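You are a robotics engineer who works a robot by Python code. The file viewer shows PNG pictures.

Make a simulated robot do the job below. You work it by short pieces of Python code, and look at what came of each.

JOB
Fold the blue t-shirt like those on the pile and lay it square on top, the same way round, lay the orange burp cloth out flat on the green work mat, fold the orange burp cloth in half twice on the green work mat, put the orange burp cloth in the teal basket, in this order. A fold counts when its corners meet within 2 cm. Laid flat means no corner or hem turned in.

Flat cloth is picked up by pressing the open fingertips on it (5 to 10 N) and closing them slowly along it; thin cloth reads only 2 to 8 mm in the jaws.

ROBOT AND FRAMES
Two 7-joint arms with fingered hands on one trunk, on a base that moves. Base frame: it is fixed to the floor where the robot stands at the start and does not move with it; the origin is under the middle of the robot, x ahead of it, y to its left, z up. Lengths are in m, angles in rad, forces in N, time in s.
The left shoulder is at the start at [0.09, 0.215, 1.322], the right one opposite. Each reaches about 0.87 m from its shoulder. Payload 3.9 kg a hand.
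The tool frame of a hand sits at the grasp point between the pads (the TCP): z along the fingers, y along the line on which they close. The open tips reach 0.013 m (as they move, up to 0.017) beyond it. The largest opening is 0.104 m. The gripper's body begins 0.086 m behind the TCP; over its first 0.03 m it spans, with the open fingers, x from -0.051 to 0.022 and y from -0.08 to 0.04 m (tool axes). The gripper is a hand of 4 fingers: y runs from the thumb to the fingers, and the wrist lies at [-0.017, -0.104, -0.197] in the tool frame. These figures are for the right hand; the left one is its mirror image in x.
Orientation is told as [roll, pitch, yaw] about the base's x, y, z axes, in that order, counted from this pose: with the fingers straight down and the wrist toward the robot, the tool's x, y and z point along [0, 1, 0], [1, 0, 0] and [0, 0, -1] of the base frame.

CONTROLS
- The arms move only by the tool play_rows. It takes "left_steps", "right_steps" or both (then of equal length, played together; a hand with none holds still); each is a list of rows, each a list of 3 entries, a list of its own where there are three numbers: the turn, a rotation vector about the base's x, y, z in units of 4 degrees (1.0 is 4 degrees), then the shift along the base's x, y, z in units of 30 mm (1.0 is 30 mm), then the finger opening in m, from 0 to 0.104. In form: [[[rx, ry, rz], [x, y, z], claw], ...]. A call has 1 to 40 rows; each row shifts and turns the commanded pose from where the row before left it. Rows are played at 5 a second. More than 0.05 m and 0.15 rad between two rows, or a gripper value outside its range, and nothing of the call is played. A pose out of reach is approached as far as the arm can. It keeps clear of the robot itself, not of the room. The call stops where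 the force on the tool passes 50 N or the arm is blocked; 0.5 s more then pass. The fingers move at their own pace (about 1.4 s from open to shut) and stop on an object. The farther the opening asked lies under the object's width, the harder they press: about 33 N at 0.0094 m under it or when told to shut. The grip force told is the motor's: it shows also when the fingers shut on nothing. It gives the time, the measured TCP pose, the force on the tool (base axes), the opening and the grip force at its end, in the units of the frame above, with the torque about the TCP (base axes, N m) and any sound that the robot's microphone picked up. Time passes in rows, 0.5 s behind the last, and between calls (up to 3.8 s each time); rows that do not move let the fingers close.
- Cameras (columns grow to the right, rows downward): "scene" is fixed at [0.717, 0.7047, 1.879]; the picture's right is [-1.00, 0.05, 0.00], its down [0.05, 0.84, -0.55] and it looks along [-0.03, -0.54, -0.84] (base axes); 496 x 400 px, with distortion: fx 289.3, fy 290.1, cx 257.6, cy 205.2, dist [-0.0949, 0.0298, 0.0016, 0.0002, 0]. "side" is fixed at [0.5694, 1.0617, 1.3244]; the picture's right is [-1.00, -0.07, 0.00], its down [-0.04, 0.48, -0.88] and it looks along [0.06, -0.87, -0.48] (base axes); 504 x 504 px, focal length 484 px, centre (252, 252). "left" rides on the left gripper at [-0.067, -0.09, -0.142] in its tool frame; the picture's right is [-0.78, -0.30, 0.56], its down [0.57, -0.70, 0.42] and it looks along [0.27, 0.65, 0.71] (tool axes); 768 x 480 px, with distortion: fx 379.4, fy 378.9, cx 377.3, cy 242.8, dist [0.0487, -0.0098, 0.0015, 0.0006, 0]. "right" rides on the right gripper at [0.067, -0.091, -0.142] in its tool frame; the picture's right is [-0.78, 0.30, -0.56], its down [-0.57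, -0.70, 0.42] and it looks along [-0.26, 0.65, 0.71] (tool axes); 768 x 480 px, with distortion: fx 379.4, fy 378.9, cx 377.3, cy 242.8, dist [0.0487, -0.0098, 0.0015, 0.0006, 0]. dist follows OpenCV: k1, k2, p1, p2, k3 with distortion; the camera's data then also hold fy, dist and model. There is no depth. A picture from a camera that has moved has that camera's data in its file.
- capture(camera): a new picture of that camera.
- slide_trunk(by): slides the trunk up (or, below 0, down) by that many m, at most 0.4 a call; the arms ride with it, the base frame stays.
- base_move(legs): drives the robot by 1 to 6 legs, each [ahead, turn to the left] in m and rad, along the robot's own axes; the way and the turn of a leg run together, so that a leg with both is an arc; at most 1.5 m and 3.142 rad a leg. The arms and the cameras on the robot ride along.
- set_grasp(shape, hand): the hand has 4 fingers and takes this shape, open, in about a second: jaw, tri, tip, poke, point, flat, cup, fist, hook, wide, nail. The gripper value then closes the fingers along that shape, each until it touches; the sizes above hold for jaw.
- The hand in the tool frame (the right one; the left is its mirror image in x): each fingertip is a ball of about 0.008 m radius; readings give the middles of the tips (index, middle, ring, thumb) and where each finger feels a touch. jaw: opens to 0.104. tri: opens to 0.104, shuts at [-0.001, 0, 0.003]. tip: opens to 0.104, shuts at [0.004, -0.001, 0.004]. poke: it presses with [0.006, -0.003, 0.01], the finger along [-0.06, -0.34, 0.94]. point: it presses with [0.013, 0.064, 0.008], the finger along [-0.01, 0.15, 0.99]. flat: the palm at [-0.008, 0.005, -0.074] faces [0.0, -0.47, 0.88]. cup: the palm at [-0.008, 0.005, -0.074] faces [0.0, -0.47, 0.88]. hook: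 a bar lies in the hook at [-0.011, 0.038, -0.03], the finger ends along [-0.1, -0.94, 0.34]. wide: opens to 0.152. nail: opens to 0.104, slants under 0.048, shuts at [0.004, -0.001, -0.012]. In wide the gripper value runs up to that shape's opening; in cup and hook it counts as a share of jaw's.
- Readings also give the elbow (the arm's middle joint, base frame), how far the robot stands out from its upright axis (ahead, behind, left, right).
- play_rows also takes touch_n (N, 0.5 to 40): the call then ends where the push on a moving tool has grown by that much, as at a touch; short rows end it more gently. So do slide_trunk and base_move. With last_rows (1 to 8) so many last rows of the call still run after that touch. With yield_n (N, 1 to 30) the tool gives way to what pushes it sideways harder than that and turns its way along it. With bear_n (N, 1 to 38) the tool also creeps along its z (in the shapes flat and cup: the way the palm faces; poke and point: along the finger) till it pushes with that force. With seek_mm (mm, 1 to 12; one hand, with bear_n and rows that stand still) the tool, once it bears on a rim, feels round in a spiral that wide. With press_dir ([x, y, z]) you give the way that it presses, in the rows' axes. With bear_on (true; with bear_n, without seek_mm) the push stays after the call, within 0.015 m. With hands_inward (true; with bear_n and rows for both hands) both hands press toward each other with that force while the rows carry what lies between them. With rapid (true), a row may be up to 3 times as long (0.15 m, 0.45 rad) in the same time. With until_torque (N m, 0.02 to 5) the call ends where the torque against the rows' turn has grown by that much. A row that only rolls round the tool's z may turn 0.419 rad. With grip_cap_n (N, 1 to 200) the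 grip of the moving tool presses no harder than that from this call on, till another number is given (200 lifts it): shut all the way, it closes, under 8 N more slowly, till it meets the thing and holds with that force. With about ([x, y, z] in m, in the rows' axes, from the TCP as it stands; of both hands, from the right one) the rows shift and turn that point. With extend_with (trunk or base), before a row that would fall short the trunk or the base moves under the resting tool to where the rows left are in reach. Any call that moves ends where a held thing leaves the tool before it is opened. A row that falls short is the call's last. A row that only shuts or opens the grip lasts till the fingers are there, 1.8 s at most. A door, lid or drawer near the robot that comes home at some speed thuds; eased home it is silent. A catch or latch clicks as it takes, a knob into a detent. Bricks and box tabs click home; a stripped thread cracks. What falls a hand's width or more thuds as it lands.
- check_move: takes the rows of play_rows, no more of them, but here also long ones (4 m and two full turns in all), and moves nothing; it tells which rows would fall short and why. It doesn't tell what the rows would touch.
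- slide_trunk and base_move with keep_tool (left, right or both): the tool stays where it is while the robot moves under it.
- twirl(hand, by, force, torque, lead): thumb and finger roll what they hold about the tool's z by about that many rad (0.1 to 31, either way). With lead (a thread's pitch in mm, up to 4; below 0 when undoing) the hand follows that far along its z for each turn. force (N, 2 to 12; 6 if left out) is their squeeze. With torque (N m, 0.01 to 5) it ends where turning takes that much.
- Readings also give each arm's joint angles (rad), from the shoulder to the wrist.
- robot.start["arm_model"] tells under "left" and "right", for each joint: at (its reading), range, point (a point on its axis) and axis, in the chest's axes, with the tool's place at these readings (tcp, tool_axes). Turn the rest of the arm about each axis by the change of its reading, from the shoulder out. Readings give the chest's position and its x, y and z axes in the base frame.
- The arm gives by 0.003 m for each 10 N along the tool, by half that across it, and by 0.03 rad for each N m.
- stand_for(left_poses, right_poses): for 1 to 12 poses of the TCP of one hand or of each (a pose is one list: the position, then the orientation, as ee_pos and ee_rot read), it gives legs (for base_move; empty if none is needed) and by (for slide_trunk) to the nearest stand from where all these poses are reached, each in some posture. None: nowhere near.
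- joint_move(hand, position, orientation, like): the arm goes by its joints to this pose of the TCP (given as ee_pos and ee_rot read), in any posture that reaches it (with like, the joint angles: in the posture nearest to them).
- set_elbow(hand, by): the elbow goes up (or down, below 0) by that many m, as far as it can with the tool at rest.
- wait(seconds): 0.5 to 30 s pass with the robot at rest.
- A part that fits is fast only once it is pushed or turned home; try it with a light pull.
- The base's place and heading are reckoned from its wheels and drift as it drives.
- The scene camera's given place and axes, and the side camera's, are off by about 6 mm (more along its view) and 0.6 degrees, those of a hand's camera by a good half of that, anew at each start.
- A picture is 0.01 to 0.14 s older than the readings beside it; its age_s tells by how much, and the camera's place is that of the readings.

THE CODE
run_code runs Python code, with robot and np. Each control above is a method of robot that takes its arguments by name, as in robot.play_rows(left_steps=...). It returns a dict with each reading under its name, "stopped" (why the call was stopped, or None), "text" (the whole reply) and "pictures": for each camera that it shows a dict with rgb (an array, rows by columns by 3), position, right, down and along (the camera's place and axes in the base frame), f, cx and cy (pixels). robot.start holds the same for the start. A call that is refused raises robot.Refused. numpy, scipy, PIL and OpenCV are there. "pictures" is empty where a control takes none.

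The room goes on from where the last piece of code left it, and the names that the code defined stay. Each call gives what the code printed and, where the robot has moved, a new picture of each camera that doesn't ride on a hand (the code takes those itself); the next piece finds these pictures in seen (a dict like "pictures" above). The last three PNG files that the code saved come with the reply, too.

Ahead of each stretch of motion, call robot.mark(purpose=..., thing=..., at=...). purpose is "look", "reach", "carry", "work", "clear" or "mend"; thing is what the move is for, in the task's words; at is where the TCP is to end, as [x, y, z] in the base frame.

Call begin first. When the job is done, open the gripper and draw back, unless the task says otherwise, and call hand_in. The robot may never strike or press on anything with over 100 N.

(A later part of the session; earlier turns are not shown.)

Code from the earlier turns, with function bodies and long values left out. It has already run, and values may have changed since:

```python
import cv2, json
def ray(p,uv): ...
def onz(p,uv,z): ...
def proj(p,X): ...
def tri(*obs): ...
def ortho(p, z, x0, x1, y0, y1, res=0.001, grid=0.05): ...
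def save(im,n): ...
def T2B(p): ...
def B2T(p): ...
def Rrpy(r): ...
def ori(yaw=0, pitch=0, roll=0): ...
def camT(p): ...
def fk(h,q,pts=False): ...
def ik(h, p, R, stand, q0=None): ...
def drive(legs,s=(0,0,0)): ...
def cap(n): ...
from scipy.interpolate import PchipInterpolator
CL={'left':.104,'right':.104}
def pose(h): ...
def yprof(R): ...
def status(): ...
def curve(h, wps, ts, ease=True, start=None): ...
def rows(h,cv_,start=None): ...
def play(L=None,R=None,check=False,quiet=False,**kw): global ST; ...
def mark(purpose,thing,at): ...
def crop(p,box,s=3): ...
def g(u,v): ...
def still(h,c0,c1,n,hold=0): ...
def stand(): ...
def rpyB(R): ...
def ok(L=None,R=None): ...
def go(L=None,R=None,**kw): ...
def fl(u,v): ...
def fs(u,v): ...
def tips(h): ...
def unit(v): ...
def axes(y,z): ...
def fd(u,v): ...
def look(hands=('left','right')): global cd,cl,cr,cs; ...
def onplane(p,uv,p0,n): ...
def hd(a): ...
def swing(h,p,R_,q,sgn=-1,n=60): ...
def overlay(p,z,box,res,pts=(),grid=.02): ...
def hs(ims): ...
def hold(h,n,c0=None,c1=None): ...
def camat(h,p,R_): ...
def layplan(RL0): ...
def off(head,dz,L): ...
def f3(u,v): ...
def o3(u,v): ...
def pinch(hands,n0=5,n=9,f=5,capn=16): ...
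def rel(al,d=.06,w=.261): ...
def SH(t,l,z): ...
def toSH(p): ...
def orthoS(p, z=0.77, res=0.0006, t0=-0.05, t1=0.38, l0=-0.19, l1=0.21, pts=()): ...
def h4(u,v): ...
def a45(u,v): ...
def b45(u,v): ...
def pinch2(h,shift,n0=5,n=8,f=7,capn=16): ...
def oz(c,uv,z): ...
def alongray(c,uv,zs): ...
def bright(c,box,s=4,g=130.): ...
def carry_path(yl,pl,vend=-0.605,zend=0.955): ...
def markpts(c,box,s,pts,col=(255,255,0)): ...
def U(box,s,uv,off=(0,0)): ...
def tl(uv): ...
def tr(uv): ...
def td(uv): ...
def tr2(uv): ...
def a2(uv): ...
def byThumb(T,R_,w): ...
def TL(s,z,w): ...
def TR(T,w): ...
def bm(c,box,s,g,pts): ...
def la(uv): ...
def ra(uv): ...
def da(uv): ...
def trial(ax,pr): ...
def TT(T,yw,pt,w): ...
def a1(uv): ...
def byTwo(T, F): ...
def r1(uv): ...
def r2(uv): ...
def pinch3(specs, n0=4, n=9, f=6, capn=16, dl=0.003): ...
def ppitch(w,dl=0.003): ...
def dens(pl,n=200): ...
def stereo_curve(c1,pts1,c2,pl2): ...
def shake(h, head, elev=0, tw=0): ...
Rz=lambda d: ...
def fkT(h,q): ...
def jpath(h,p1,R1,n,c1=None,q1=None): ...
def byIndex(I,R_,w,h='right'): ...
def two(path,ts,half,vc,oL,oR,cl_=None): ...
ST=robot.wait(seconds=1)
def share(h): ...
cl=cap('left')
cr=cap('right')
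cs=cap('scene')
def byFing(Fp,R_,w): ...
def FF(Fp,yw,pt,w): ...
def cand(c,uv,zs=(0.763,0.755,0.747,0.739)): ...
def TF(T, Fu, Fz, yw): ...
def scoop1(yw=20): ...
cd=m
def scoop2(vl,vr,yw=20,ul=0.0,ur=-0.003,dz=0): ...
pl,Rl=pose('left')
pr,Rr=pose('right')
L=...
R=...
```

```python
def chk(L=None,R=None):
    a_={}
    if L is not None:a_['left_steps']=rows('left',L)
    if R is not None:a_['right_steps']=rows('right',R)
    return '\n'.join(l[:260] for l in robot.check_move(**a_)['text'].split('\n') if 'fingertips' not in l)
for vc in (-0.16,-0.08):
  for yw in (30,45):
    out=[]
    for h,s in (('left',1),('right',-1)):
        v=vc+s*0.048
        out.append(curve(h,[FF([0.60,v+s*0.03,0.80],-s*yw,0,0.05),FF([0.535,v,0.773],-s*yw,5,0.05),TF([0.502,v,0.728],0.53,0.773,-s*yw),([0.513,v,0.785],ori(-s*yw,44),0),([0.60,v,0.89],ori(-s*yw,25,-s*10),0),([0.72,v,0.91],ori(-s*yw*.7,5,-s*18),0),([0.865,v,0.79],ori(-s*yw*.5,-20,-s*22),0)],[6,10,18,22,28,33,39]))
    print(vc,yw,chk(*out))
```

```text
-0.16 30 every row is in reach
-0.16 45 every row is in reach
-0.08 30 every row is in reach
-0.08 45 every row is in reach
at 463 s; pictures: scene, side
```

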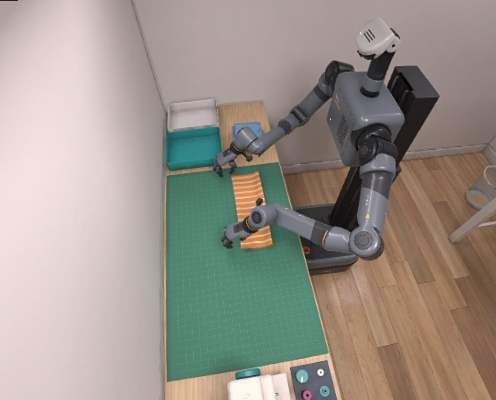

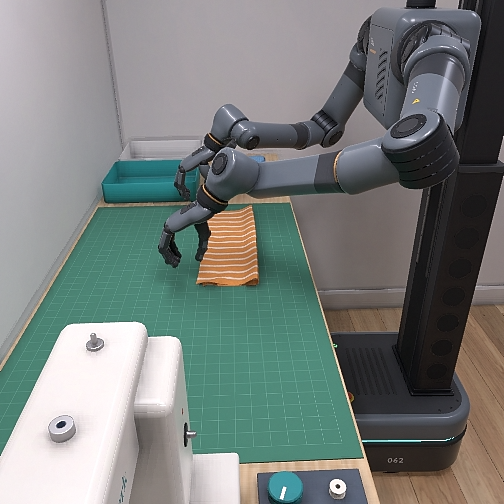

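```python
w=0.03
mark('work','orange burp cloth',[0.605,-0.08,0.778])
L=curve('left',[FF([0.70,0.055,0.82],0,-3,w),FF([0.647,0.04,0.798],0,-3,w),FF([0.637,0.04,0.787],0,-3,w),FF([0.629,0.04,0.7745],0,-3,w)],[5,9,12,15])
R=curve('right',[FF([0.70,-0.215,0.82],0,-3,w),FF([0.645,-0.20,0.798],0,-3,w),FF([0.635,-0.20,0.787],0,-3,w),FF([0.627,-0.20,0.7745],0,-3,w)],[5,9,12,15])
go(L,R)
print(tips('left'),tips('right'))
look()
save(hs([cl['rgb'],cr['rgb']]),'a.png');save(crop(cd,(175,180,295,300),8),'b.png')
save(hs([overlay(cl,0.767,(0.58,0.80,-0.08,0.14),0.0003,grid=.02),overlay(cr,0.767,(0.58,0.80,-0.30,-0.08),0.0003,grid=.02)]),'c.png')
```

```text
t 466.1 stopped None
left [0.6078 0.0414 0.7786] ypr [-0.1 -3.1  0.2] F [-0.7  0.2 -0.5] w 0.0306 gf 0.1 elb [0.32 0.32 1.1 ] q [0.023, 1.29, -1.009, 2.327, -0.037, -1.014, 1.47]
right [ 0.6038 -0.2004  0.7799] ypr [-0.1 -3.   0.1] F [ 0.  -0.7 -0.2] w 0.0297 gf 0.0 elb [ 0.28 -0.47  0.93] q [-0.058, 0.354, -0.993, 2.066, -0.354, -1.408, 1.007]
[[0.6305 0.0327 0.7732]
 [0.6296 0.0529 0.7734]
 [0.6303 0.0722 0.7781]
 [0.5853 0.0418 0.7767]] [[ 0.6267 -0.1917  0.7747]
 [ 0.6268 -0.211   0.7742]
 [ 0.6269 -0.231   0.7781]
 [ 0.579  -0.2006  0.7773]]
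at 466 s; pictures: scene, side, a.png, b.png, c.png
```

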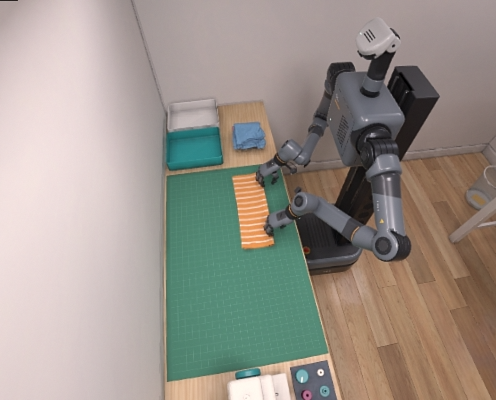

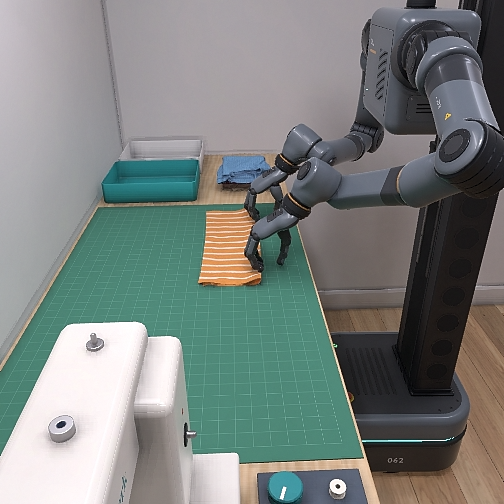

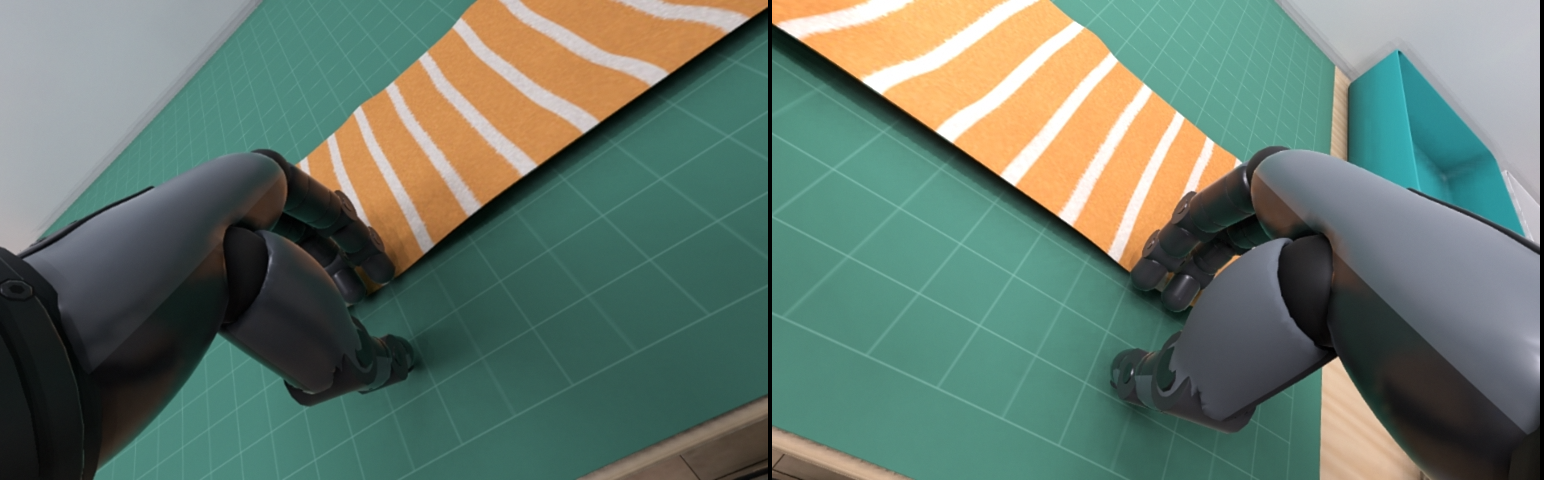

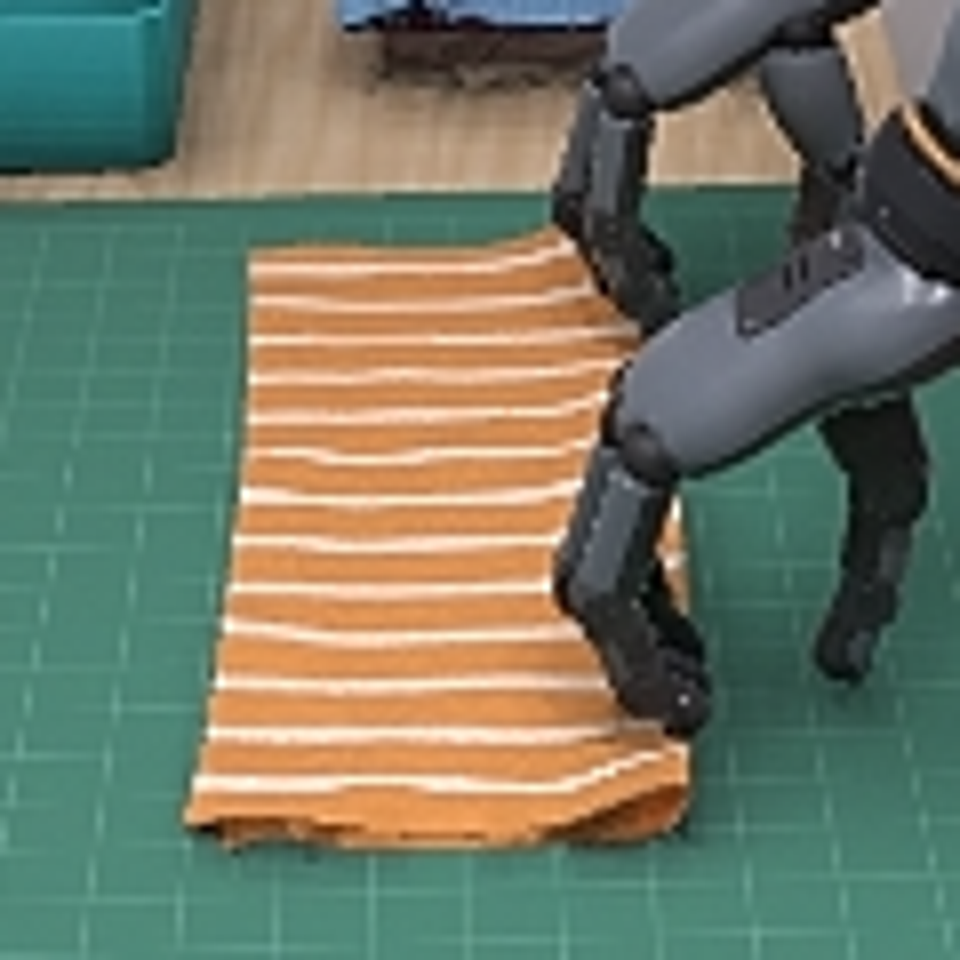

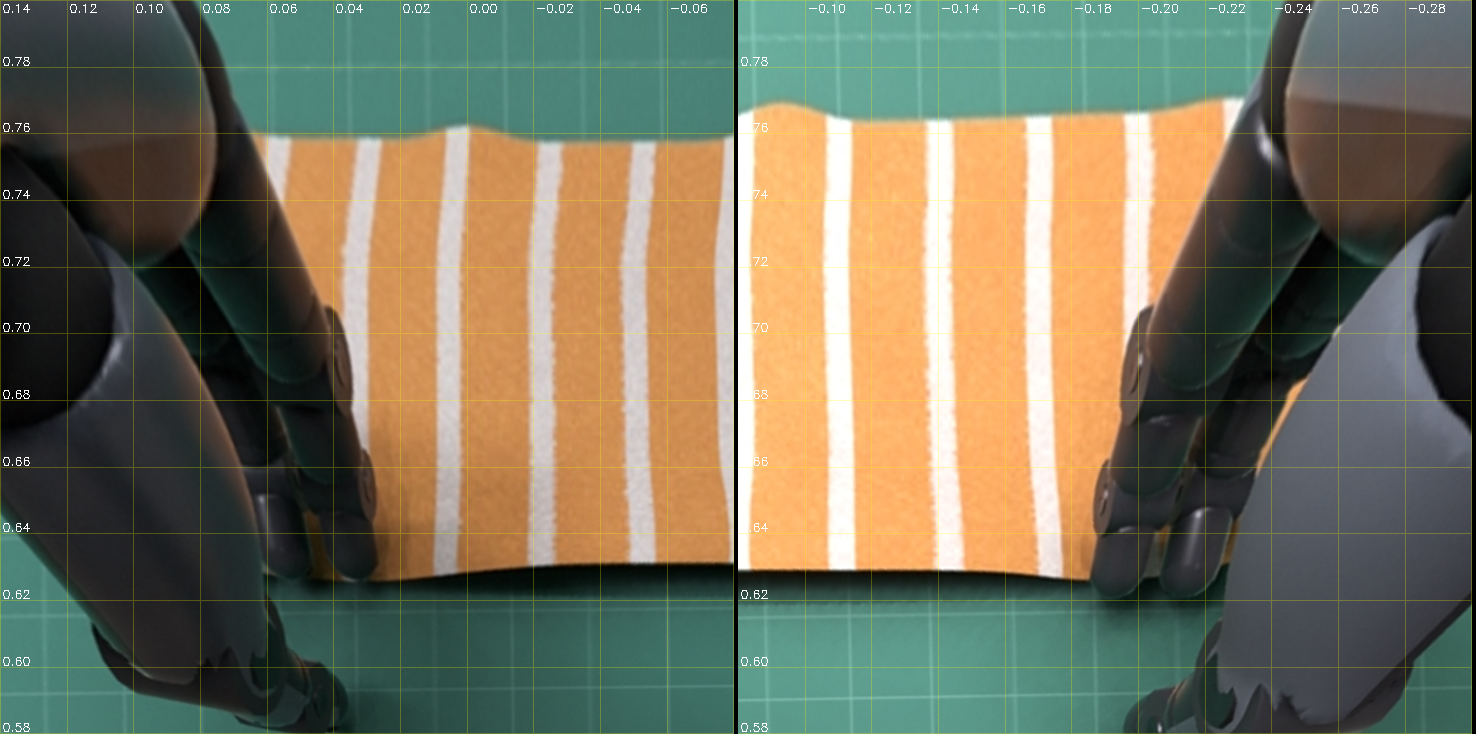

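```python
status()
```

```text
t 466.1 stopped None
left [0.6078 0.0414 0.7786] ypr [-0.1 -3.1  0.2] F [-0.7  0.2 -0.5] w 0.0306 gf 0.1 elb [0.32 0.32 1.1 ] q [0.023, 1.29, -1.009, 2.327, -0.037, -1.014, 1.47]
right [ 0.6038 -0.2004  0.7799] ypr [-0.1 -3.   0.1] F [ 0.  -0.7 -0.2] w 0.0297 gf 0.0 elb [ 0.28 -0.47  0.93] q [-0.058, 0.354, -0.993, 2.066, -0.354, -1.408, 1.007]
at 466 s; pictures: none, as the robot has not moved
```

```python
look()
save(hs([cl['rgb'],cr['rgb']]) if False else np.hstack([cl['rgb'],cr['rgb']]),'a.png')
save(np.hstack([cv2.resize(cd['rgb'],(1008,1008),interpolation=cv2.INTER_CUBIC)]),'b.png')
save(cv2.resize(cs['rgb'],(1240,1000),interpolation=cv2.INTER_CUBIC),'c.png')
```

```text
at 466 s; pictures: a.png, b.png, c.png
```

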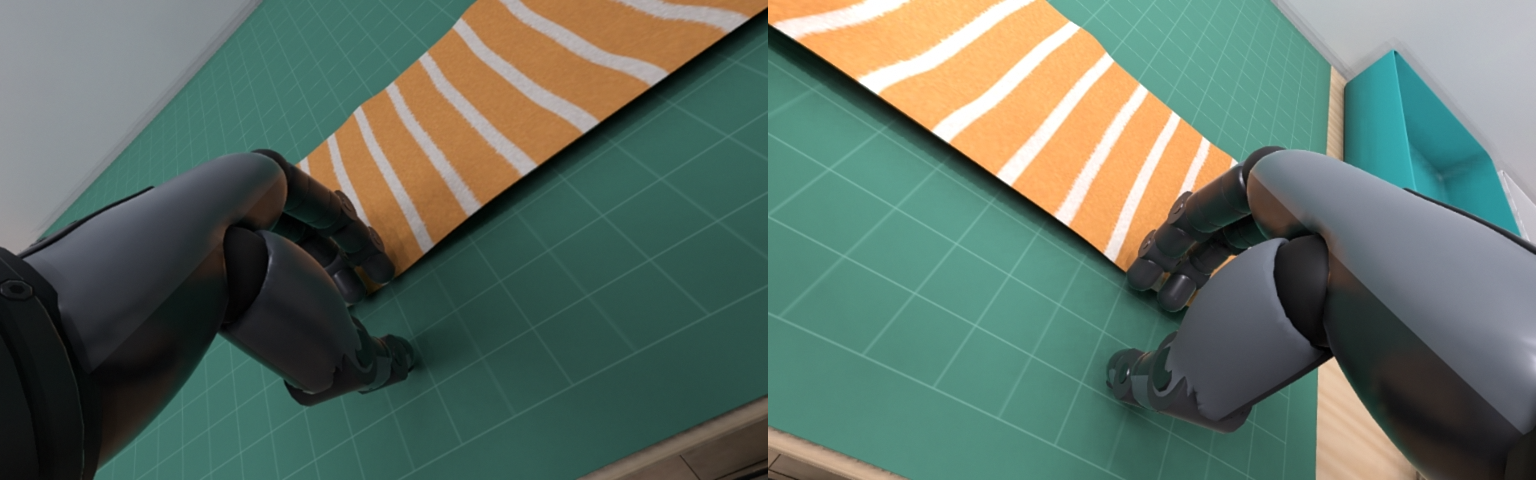

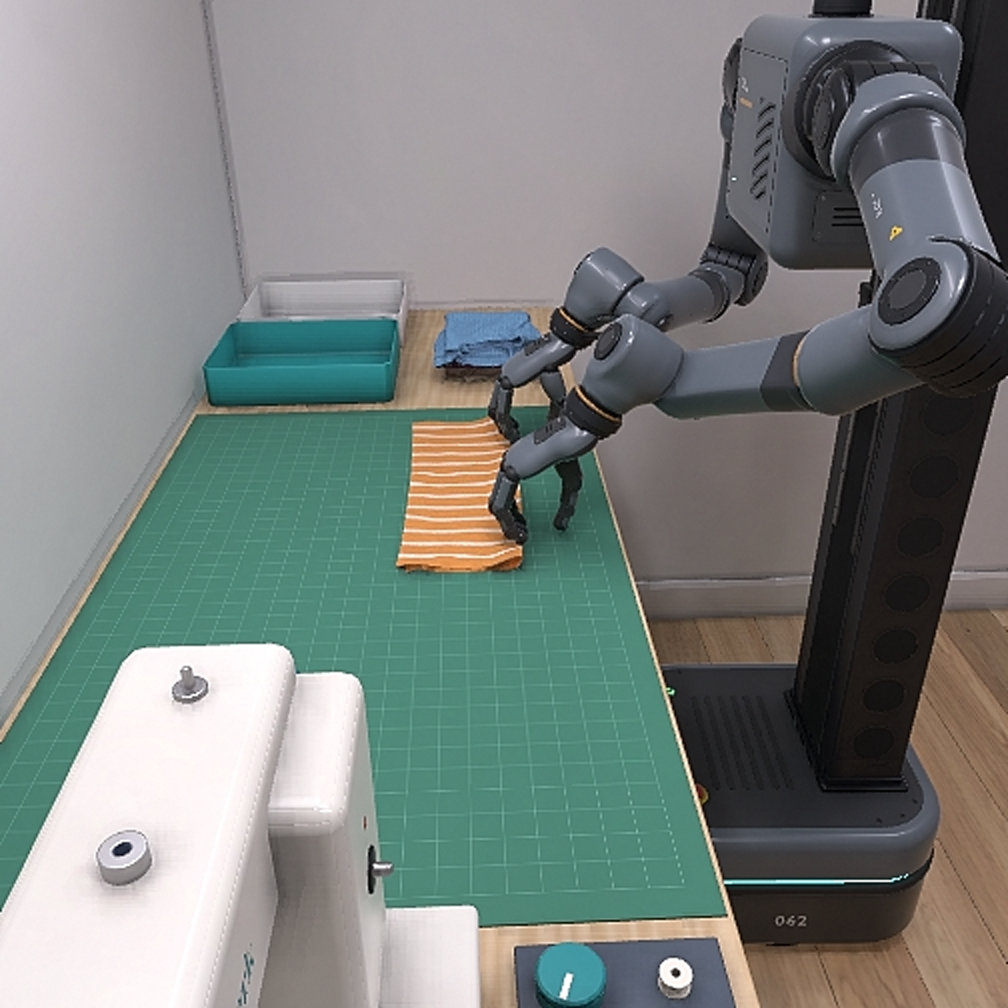

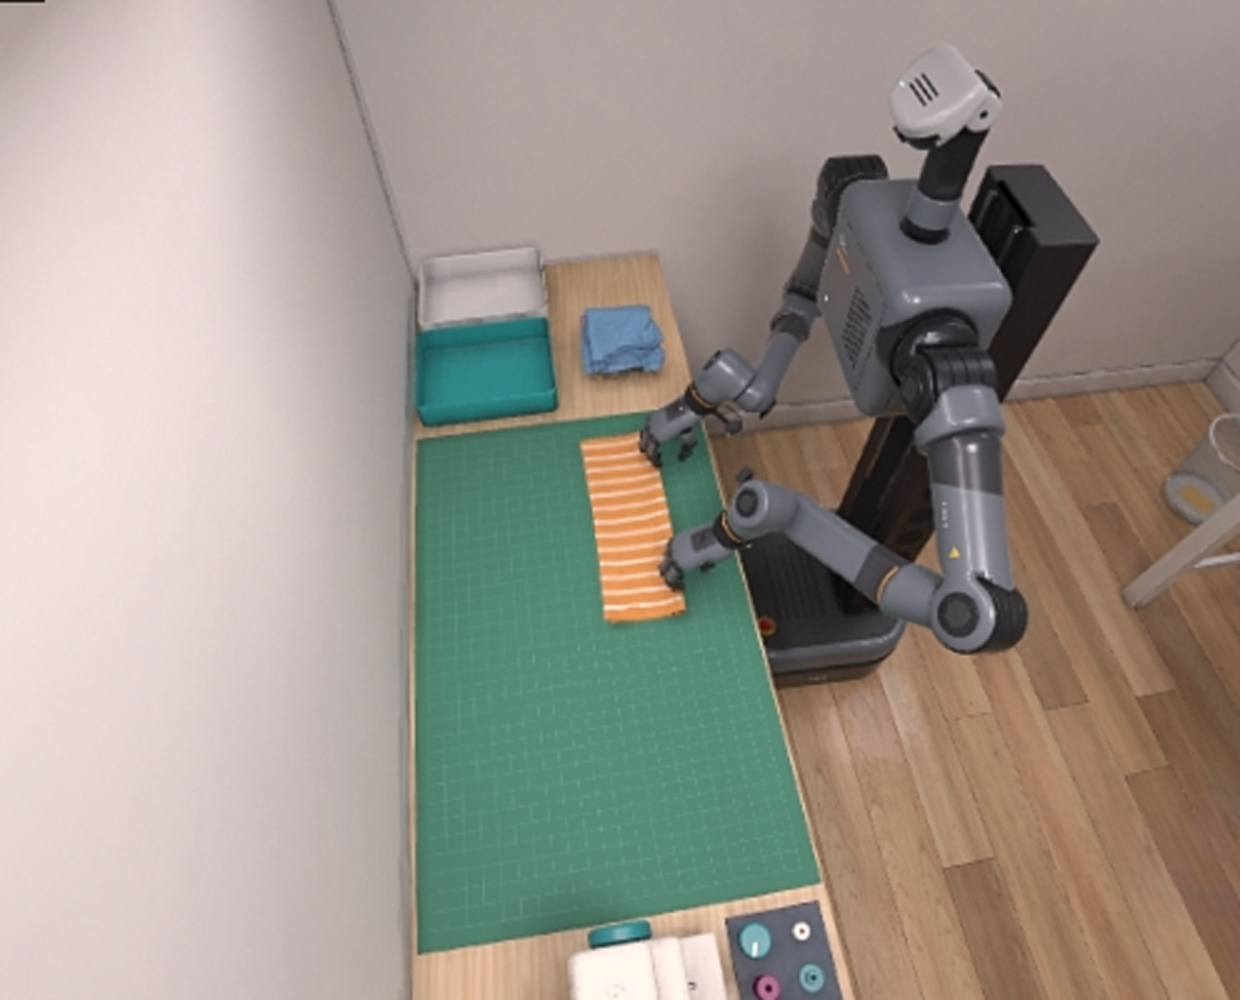

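```python
ims=[cap('side')['rgb'].astype(float) for _ in range(4)]
cd2=dict(cd);cd2['rgb']=np.mean(ims,0).astype(np.uint8)
save(np.vstack([crop(cd2,(190,262,280,296),12),crop(cd2,(190,200,280,234),12)]),'a.png')
save(overlay(cd2,0.767,(0.58,0.82,-0.32,0.16),0.0005),'b.png')
print(tips('left'),tips('right'))
print(ST['text'])
```

```text
[[0.6305 0.0327 0.7732]
 [0.6296 0.0529 0.7734]
 [0.6303 0.0722 0.7781]
 [0.5853 0.0418 0.7767]] [[ 0.6267 -0.1917  0.7747]
 [ 0.6268 -0.211   0.7742]
 [ 0.6269 -0.231   0.7781]
 [ 0.579  -0.2006  0.7773]]
clock: 466.1
left_ee_pos: [0.5998, 0.1067, 0.7786]
left_ee_rot: [0.003, 0.054, 0.106]
left_force: [-0.7, 0.1, -0.5]
left_torque: [-0.01, 0.01, -0.02]
left_grip_width: 0.0306
left_gripper_force: 0.1
left_shape: jaw
left_fingertips: [[-0.0087, 0.023, 0.0041], [0.0115, 0.022, 0.0041], [0.0308, 0.0224, -0.0006], [0.0003, -0.0224, 0.0031]]
left_joint angles: [0.023, 1.29, -1.009, 2.327, -0.037, -1.014, 1.47]
left_elbow: [0.286, 0.357, 1.1039]
right_ee_pos: [0.6219, -0.1341, 0.7799]
right_ee_rot: [0.002, 0.053, 0.106]
right_force: [0.1, -0.7, -0.2]
right_torque: [0.03, -0.01, -0.03]
right_grip_width: 0.0297
right_gripper_force: 0.0
right_shape: jaw
right_fingertips: [[0.0087, 0.0231, 0.004], [-0.0106, 0.0233, 0.0045], [-0.0306, 0.0232, 0.0005], [-0.0003, -0.0246, 0.0039]]
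right_joint angles: [-0.058, 0.354, -0.993, 2.066, -0.354, -1.408, 1.007]
right_elbow: [0.329, -0.435, 0.9252]
left joints allow a turn about the tool's z of: [1.047, -1.222]
right joints allow a turn about the tool's z of: [0.873, -4.887]
trunk travel left (down, up): [-0.659, 0.281]
robot x, y, heading: [0.2386, -0.145, 0.077]
stands out: [0.447, 0.241, 0.566, 0.37]
chest position: [0.2366, -0.1438, 1.2069]
chest axes: [[0.997, 0.0777, 0.0], [-0.0777, 0.997, -0.0002], [0.0, 0.0002, 1.0]]
at 466 s; pictures: a.png, b.png
```

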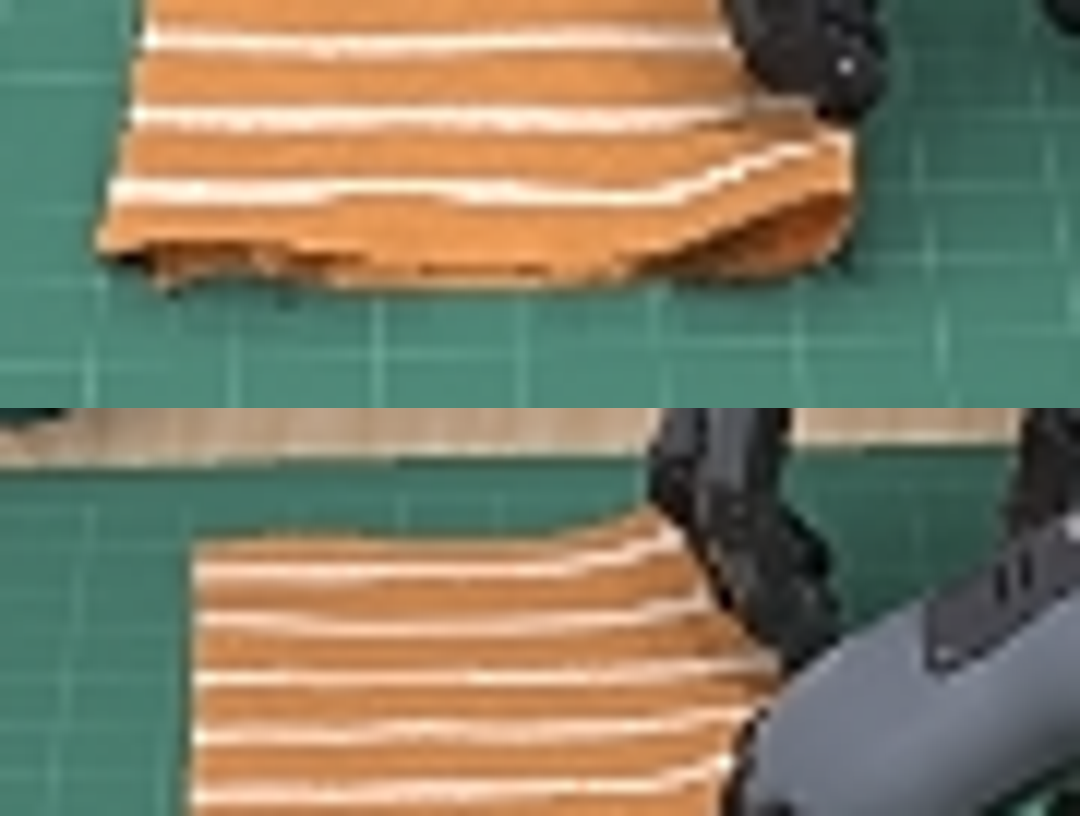

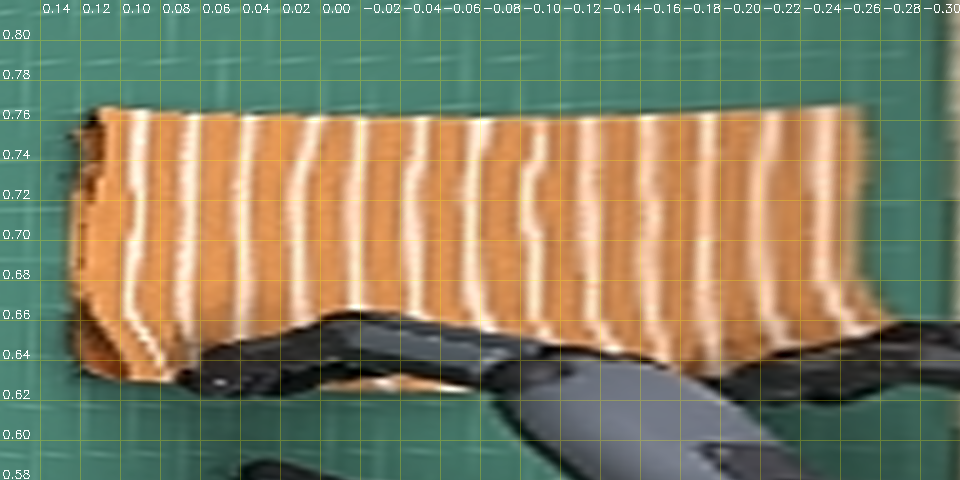

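```python
mark('work','orange burp cloth',[0.606,0.094,0.779])
def strk(h,v0,v1,du):
    f=lambda u,v,z:FF([u,v,z],0,-3,0.03)
    return curve(h,[f(0.634,v0+(v1-v0)*0.15,0.795),f(0.646,v1,0.799),f(0.638+du/2,v1,0.7865),f(0.628+du,v1,0.7745)],[2,5,7,10])
L=strk('left',0.041,0.094,0.0);R=strk('right',-0.200,-0.250,0.0)
go(L,R)
look()
ims=[cap('side')['rgb'].astype(float) for _ in range(4)]
cd2=dict(cd);cd2['rgb']=np.mean(ims,0).astype(np.uint8)
save(np.vstack([crop(cd2,(190,262,280,296),12),crop(cd2,(190,200,280,234),12)]),'a.png')
save(overlay(cd2,0.767,(0.58,0.82,-0.32,0.16),0.0005),'b.png')
save(np.hstack([cl['rgb'],cr['rgb']]),'c.png')
print(tips('left'),tips('right'))
```

```text
t 468.4 stopped None
left [0.6023 0.0917 0.7786] ypr [-0.1 -3.1  0.2] F [ 0.1  0.4 -0.6] w 0.0306 gf 0.0 elb [0.31 0.34 1.15] q [-0.075, 1.47, -0.927, 2.318, -0.033, -0.833, 1.538]
right [ 0.6057 -0.2495  0.7794] ypr [-0.1 -3.   0.1] F [-0.2  0.4 -1. ] w 0.0297 gf 0.0 elb [ 0.26 -0.5   0.94] q [-0.122, 0.466, -0.901, 2.154, -0.288, -1.349, 0.955]
[[0.625  0.083  0.7732]
 [0.6241 0.1032 0.7734]
 [0.6248 0.1225 0.7781]
 [0.5798 0.0921 0.7767]] [[ 0.6286 -0.2409  0.7742]
 [ 0.6287 -0.2602  0.7737]
 [ 0.6288 -0.2802  0.7776]
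 [ 0.581  -0.2498  0.7768]]
at 468 s; pictures: scene, side, a.png, b.png, c.png
```

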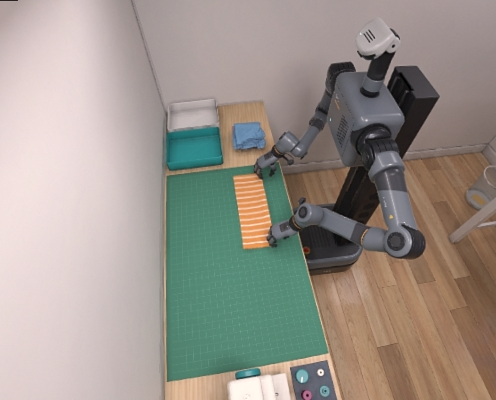

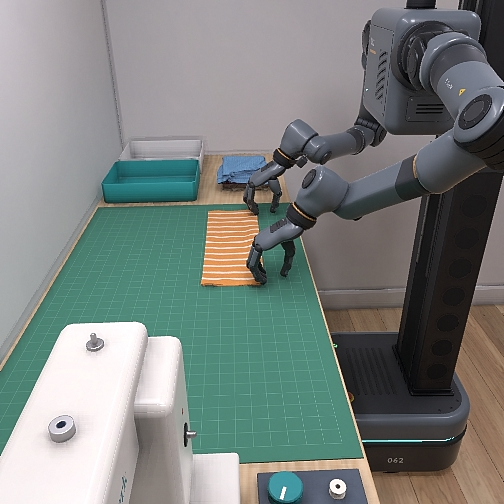

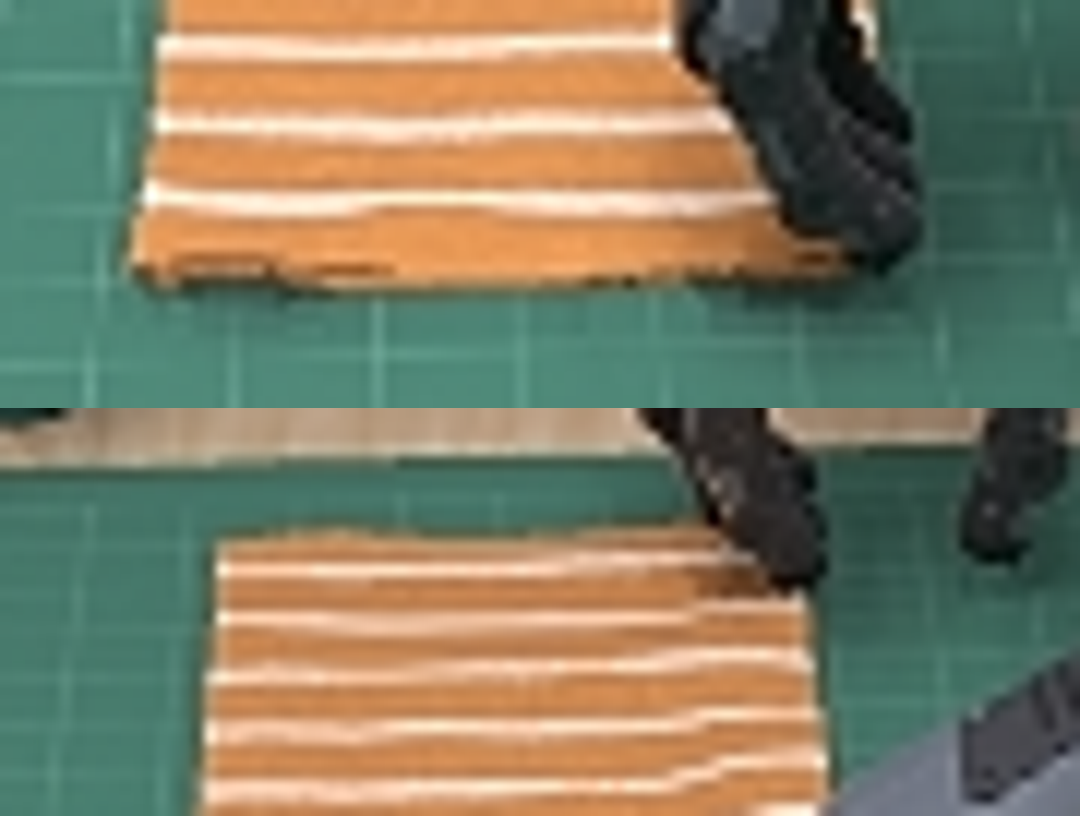

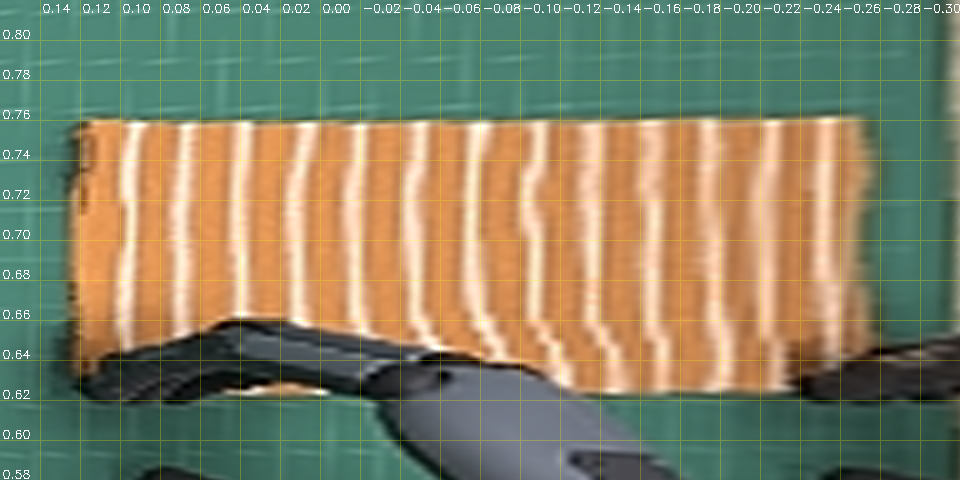

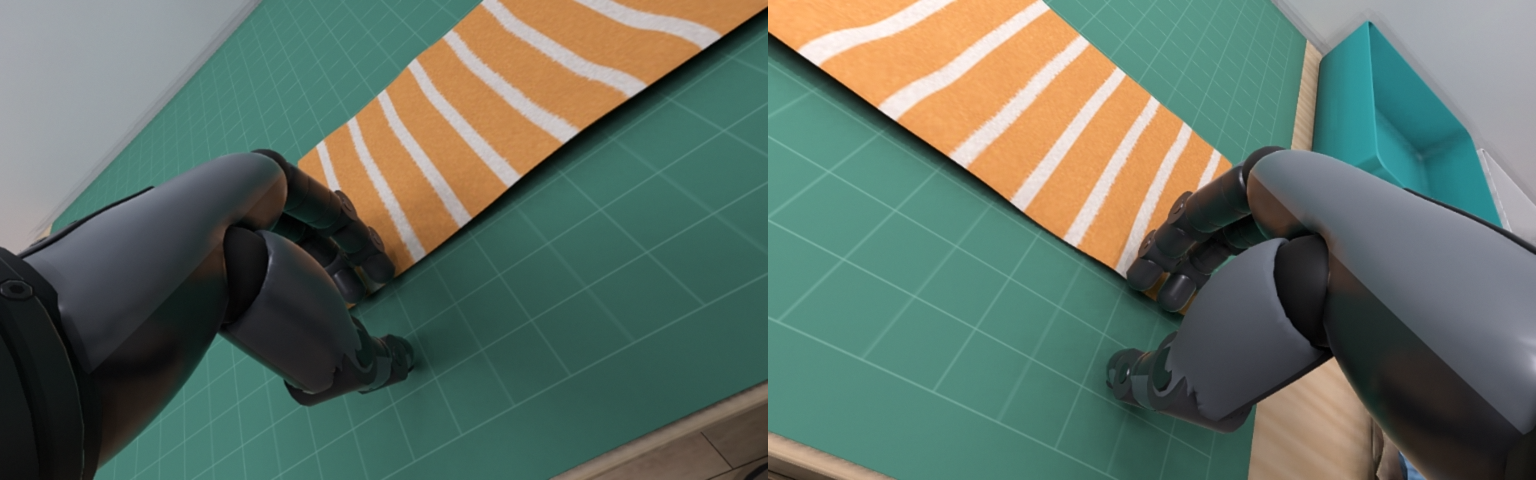

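```python
C0=np.array([0.691,-0.076]);HL=0.196
def rigid(c,th,loc,yw0,z,pt,w,byf):
    # loc: offset from strip centre in the start frame
    p=np.r_[c+ (Rz(th)@np.r_[loc,0])[:2],z];R_=ori(yw0+th,pt)
    return (byFing(p,R_,w) if byf else p,R_,w)
def turnpath(sign,vc,ywn,zs=0.7745):
    phs=[0,15,30,45,60,70,80,90];cus=[0.691,0.697,0.704,0.711,0.716,0.715,0.708,0.691]
    far,near=[],[]
    for ph,cu in zip(phs,cus):
        c=np.array([cu,C0[1]+(vc-C0[1])*np.sin(np.radians(ph))])
        far.append(rigid(c,sign*ph,[0,-sign*(HL-0.032)],0,zs+0.002,1,0.09,False))
        near.append(rigid(c,sign*ph,[0,sign*(HL-0.036)],ywn,zs,-3,0.04,True))
    return far,near
up=lambda w,dz:(w[0]+[0,0,dz],w[1],w[2])
for sign,vc,ywn in [(1,-0.16,-90),(1,-0.16,-100),(1,-0.12,-100),(-1,-0.08,90),(-1,-0.12,100)]:
    far,near=turnpath(sign,vc,ywn)
    far=[up(far[0],0.03)]+far;near=[up(near[0],0.03)]+near
    L,R=(near,far) if sign>0 else (far,near)
    print(sign,vc,ywn,chk(L,R));print()
```

```text
1 -0.16 -90 every row is in reach

1 -0.16 -100 every row is in reach

1 -0.12 -100 every row is in reach

-1 -0.08 90 every row is in reach

-1 -0.12 100 every row is in reach
at 468 s; pictures: scene, side
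```

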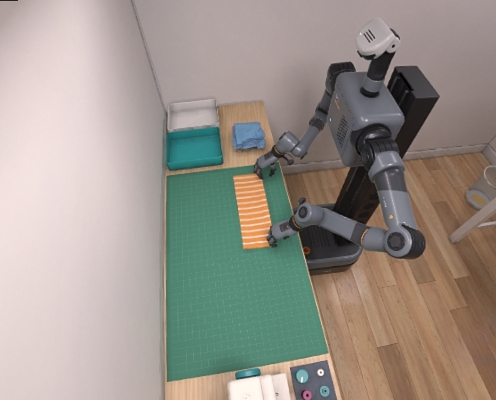

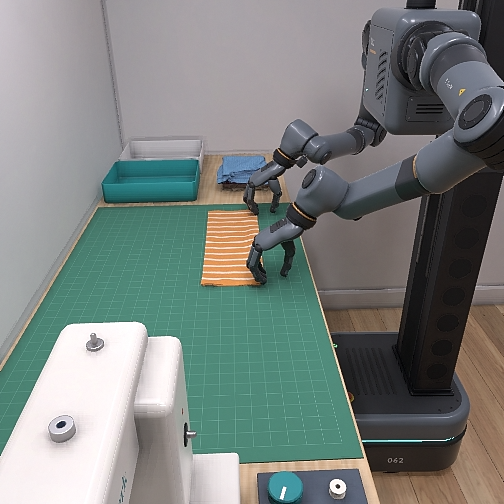

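```python
mark('reach','orange burp cloth',[0.691,0.11,0.779])
wl=FF([0.691,0.084,0.7745],-95,-3,0.04)
wr=(np.array([0.692,-0.238,0.7775]),ori(0,0.6),0.09)
pl,Rl=pose('left');pr,Rr=pose('right')
L=curve('left',[(pl+[0.003,0,0.025],ori(-6,-3),0.03),(np.array([0.665,0.115,0.806]),ori(-62,-3),0.04),up(wl,0.016),wl],[2,10,15,18])
R=curve('right',[(pr+[0.003,0,0.025],Rr,0.04),(np.array([0.665,-0.242,0.806]),ori(0,0),0.08),up(wr,0.018),wr],[2,10,15,18])
play(L,R,check=True)
go(L,R)
look()
def side_avg(n=4):
    ims=[cap('side') for _ in range(n)];c=dict(ims[0]);c['rgb']=np.mean([i['rgb'].astype(float) for i in ims],0).astype(np.uint8);return c
cd2=side_avg()
save(np.vstack([crop(cd2,(190,262,280,296),12),crop(cd2,(190,200,280,234),12)]),'a.png')
save(np.hstack([cl['rgb'],cr['rgb']]),'c.png')
print(tips('left'),tips('right'))
```

```text
left_steps 18 max step 0.012845800358982563 max turn 0.15230270965458786
right_steps 18 max step 0.012787012822067024 max turn 0.009218521150508354
every row is in reach
left fingertips at the last pose, as now bent (base frame): [[0.67, 0.164, 0.776], [0.69, 0.164, 0.776], [0.71, 0.164, 0.779], [0.678, 0.21, 0.779]]
right fingertips at the last pose, as now bent (base frame): [[0.735, -0.152, 0.774], [0.737, -0.172, 0.774], [0.739, -0.191, 0.778], [0.689, -0.166, 0.775]]
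Traceback (most recent call last):
  File "code221", line 8, in <module>
    go(L,R)
    ~~^^^^^
  File "code16", line 17, in go
    return play(L,R,**kw)
  File "code8", line 42, in play
    ST=robot.play_rows(**a_,**kw)
Refused: row 12 steps farther than a row can; nothing moved
at 468 s; pictures: scene, side
```

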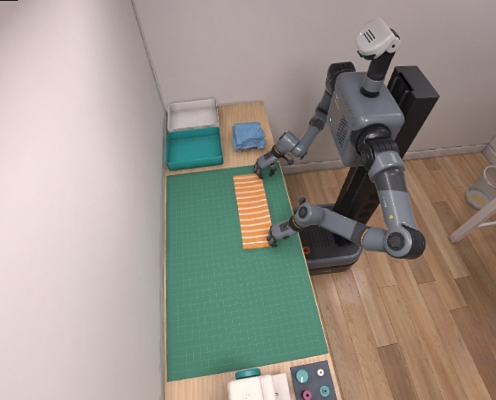

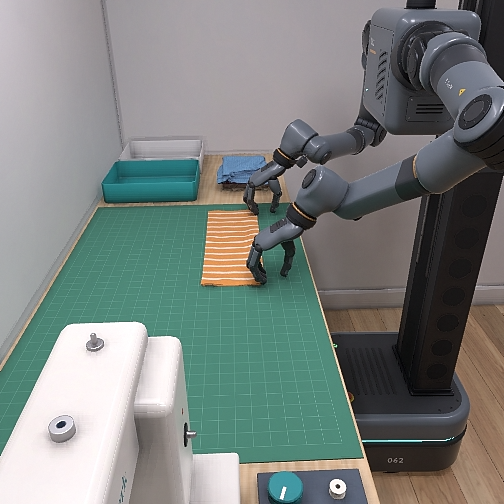

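```python
def side_avg(n=4):
    ims=[cap('side') for _ in range(n)];c=dict(ims[0]);c['rgb']=np.mean([i['rgb'].astype(float) for i in ims],0).astype(np.uint8);return c
L=curve('left',[(pl+[0.003,0,0.025],ori(-6,-3),0.03),(np.array([0.665,0.115,0.806]),ori(-62,-3),0.04),up(wl,0.016),wl],[2,10,16,19])
R=curve('right',[(pr+[0.003,0,0.025],Rr,0.04),(np.array([0.665,-0.242,0.806]),ori(0,0),0.08),up(wr,0.018),wr],[2,10,16,19])
go(L,R)
look()
cd2=side_avg()
save(np.vstack([crop(cd2,(190,262,280,296),12),crop(cd2,(190,200,280,234),12)]),'a.png')
save(np.hstack([cl['rgb'],cr['rgb']]),'c.png')
print(tips('left'),tips('right'))
```

```text
t 472.7 stopped None
left [0.6953 0.1129 0.7806] ypr [-94.5  -2.6  -0.1] F [-0.3  0.2  0.2] w 0.0402 gf 0.1 elb [0.44 0.31 1.18] q [0.824, 1.361, -1.29, 1.738, 2.101, -0.873, -1.429]
right [ 0.6915 -0.2388  0.7788] ypr [-0.2  0.6 -0.4] F [ 0.4 -0.4  0. ] w 0.0892 gf 0.1 elb [ 0.32 -0.47  0.93] q [0.073, 0.368, -0.838, 1.927, -0.22, -1.283, 0.935]
[[0.6841 0.0858 0.7748]
 [0.7047 0.0859 0.7758]
 [0.7249 0.0821 0.7779]
 [0.698  0.1423 0.7802]] [[ 0.7435 -0.2267  0.7753]
 [ 0.7437 -0.2503  0.7756]
 [ 0.7434 -0.2729  0.7785]
 [ 0.6381 -0.2385  0.7749]]
at 473 s; pictures: scene, side, a.png, c.png
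```

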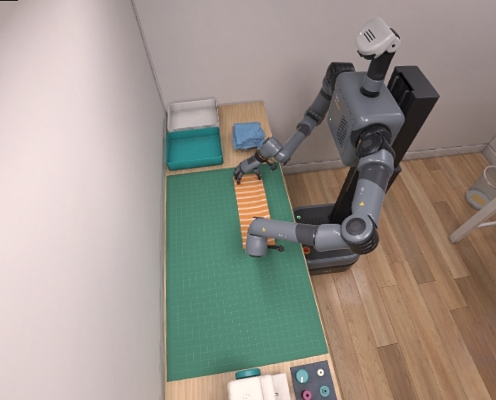

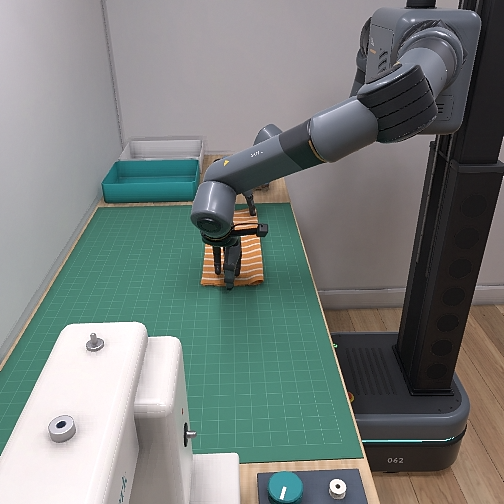

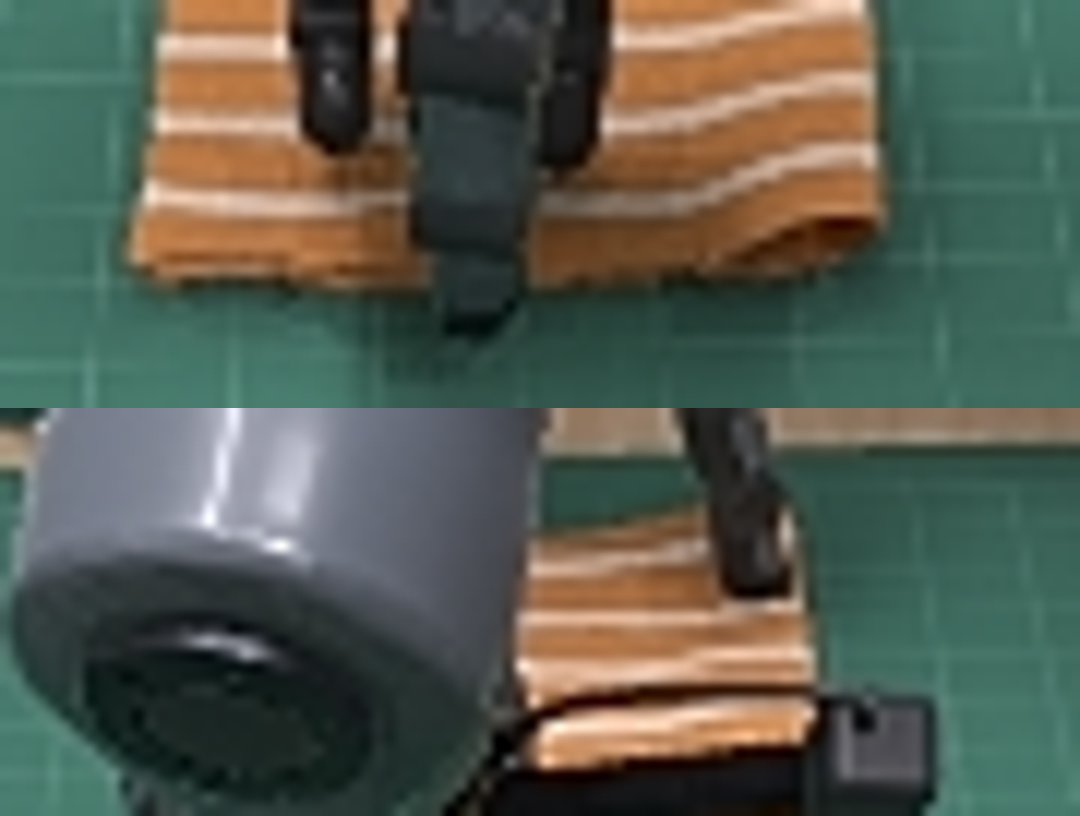

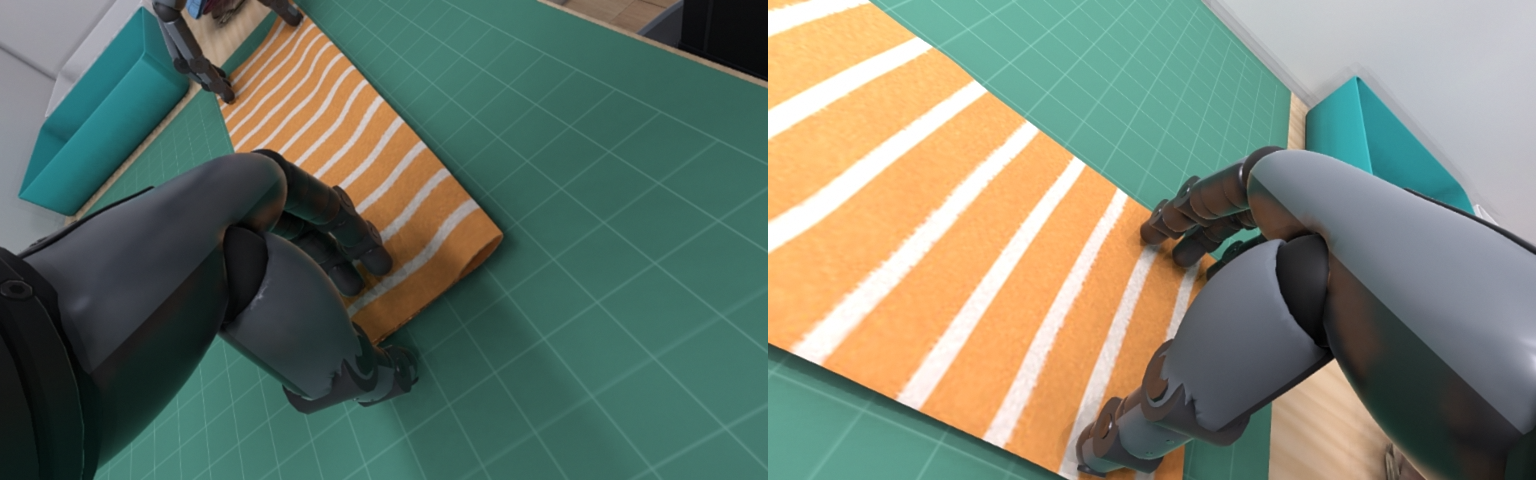

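```python
P0={h:pose(h) for h in ('left','right')}
VC=-0.14
cuf=PchipInterpolator([0,15,30,45,60,70,80,90],[0.691,0.697,0.704,0.711,0.716,0.715,0.708,0.691])
def turnpose(h,ph,z,ten=0.001):
    p,R_=P0[h];c=np.array([float(cuf(ph)),C0[1]+(VC-C0[1])*np.sin(np.radians(ph))])
    loc=np.r_[p[:2]-C0,0];loc[1]+=np.sign(loc[1])*ten*min(ph/6,1)
    q=Rz(ph)@loc
    return (np.r_[c+q[:2],z],Rz(ph)@R_,CL[h])
def turnrows(phs):
    return [[turnpose(h,ph,pose(h)[0][2]) for ph in phs] for h in ('left','right')]
L,R=turnrows(np.linspace(3,90,30));print(chk(L,R))
mark('work','orange burp cloth',turnpose('left',90,0.777)[0])
L,R=turnrows([0,0,0,0,0.5,1.5,3,4.5,6])
go(L,R,bear_n=3)
look();cd2=side_avg()
save(np.vstack([crop(cd2,(190,262,280,296),12),crop(cd2,(190,200,280,234),12)]),'a.png')
save(np.hstack([cl['rgb'],cr['rgb']]),'c.png')
print(tips('left'),tips('right'))
```

```text
every row is in reach
t 475.0 stopped None
left [0.6768 0.1076 0.7773] ypr [-88.8  -2.5  -0.5] F [0.7 0.7 2.1] w 0.0416 gf 0.1 elb [0.43 0.31 1.19] q [0.792, 1.417, -1.307, 1.84, 2.065, -0.759, -1.314]
right [ 0.7108 -0.2449  0.775 ] ypr [ 6.   0.9 -0.2] F [-1.2  0.4  2.1] w 0.0895 gf 0.1 elb [ 0.34 -0.49  0.94] q [0.117, 0.414, -0.81, 1.904, -0.112, -1.201, 0.836]
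[[0.6683 0.0784 0.7722]
 [0.6885 0.0797 0.7723]
 [0.7093 0.0798 0.7744]
 [0.6765 0.1371 0.7769]] [[ 0.7622 -0.2282  0.7725]
 [ 0.764  -0.2508  0.772 ]
 [ 0.7661 -0.2733  0.7749]
 [ 0.6574 -0.25    0.771 ]]
at 475 s; pictures: scene, side, a.png, c.png
```

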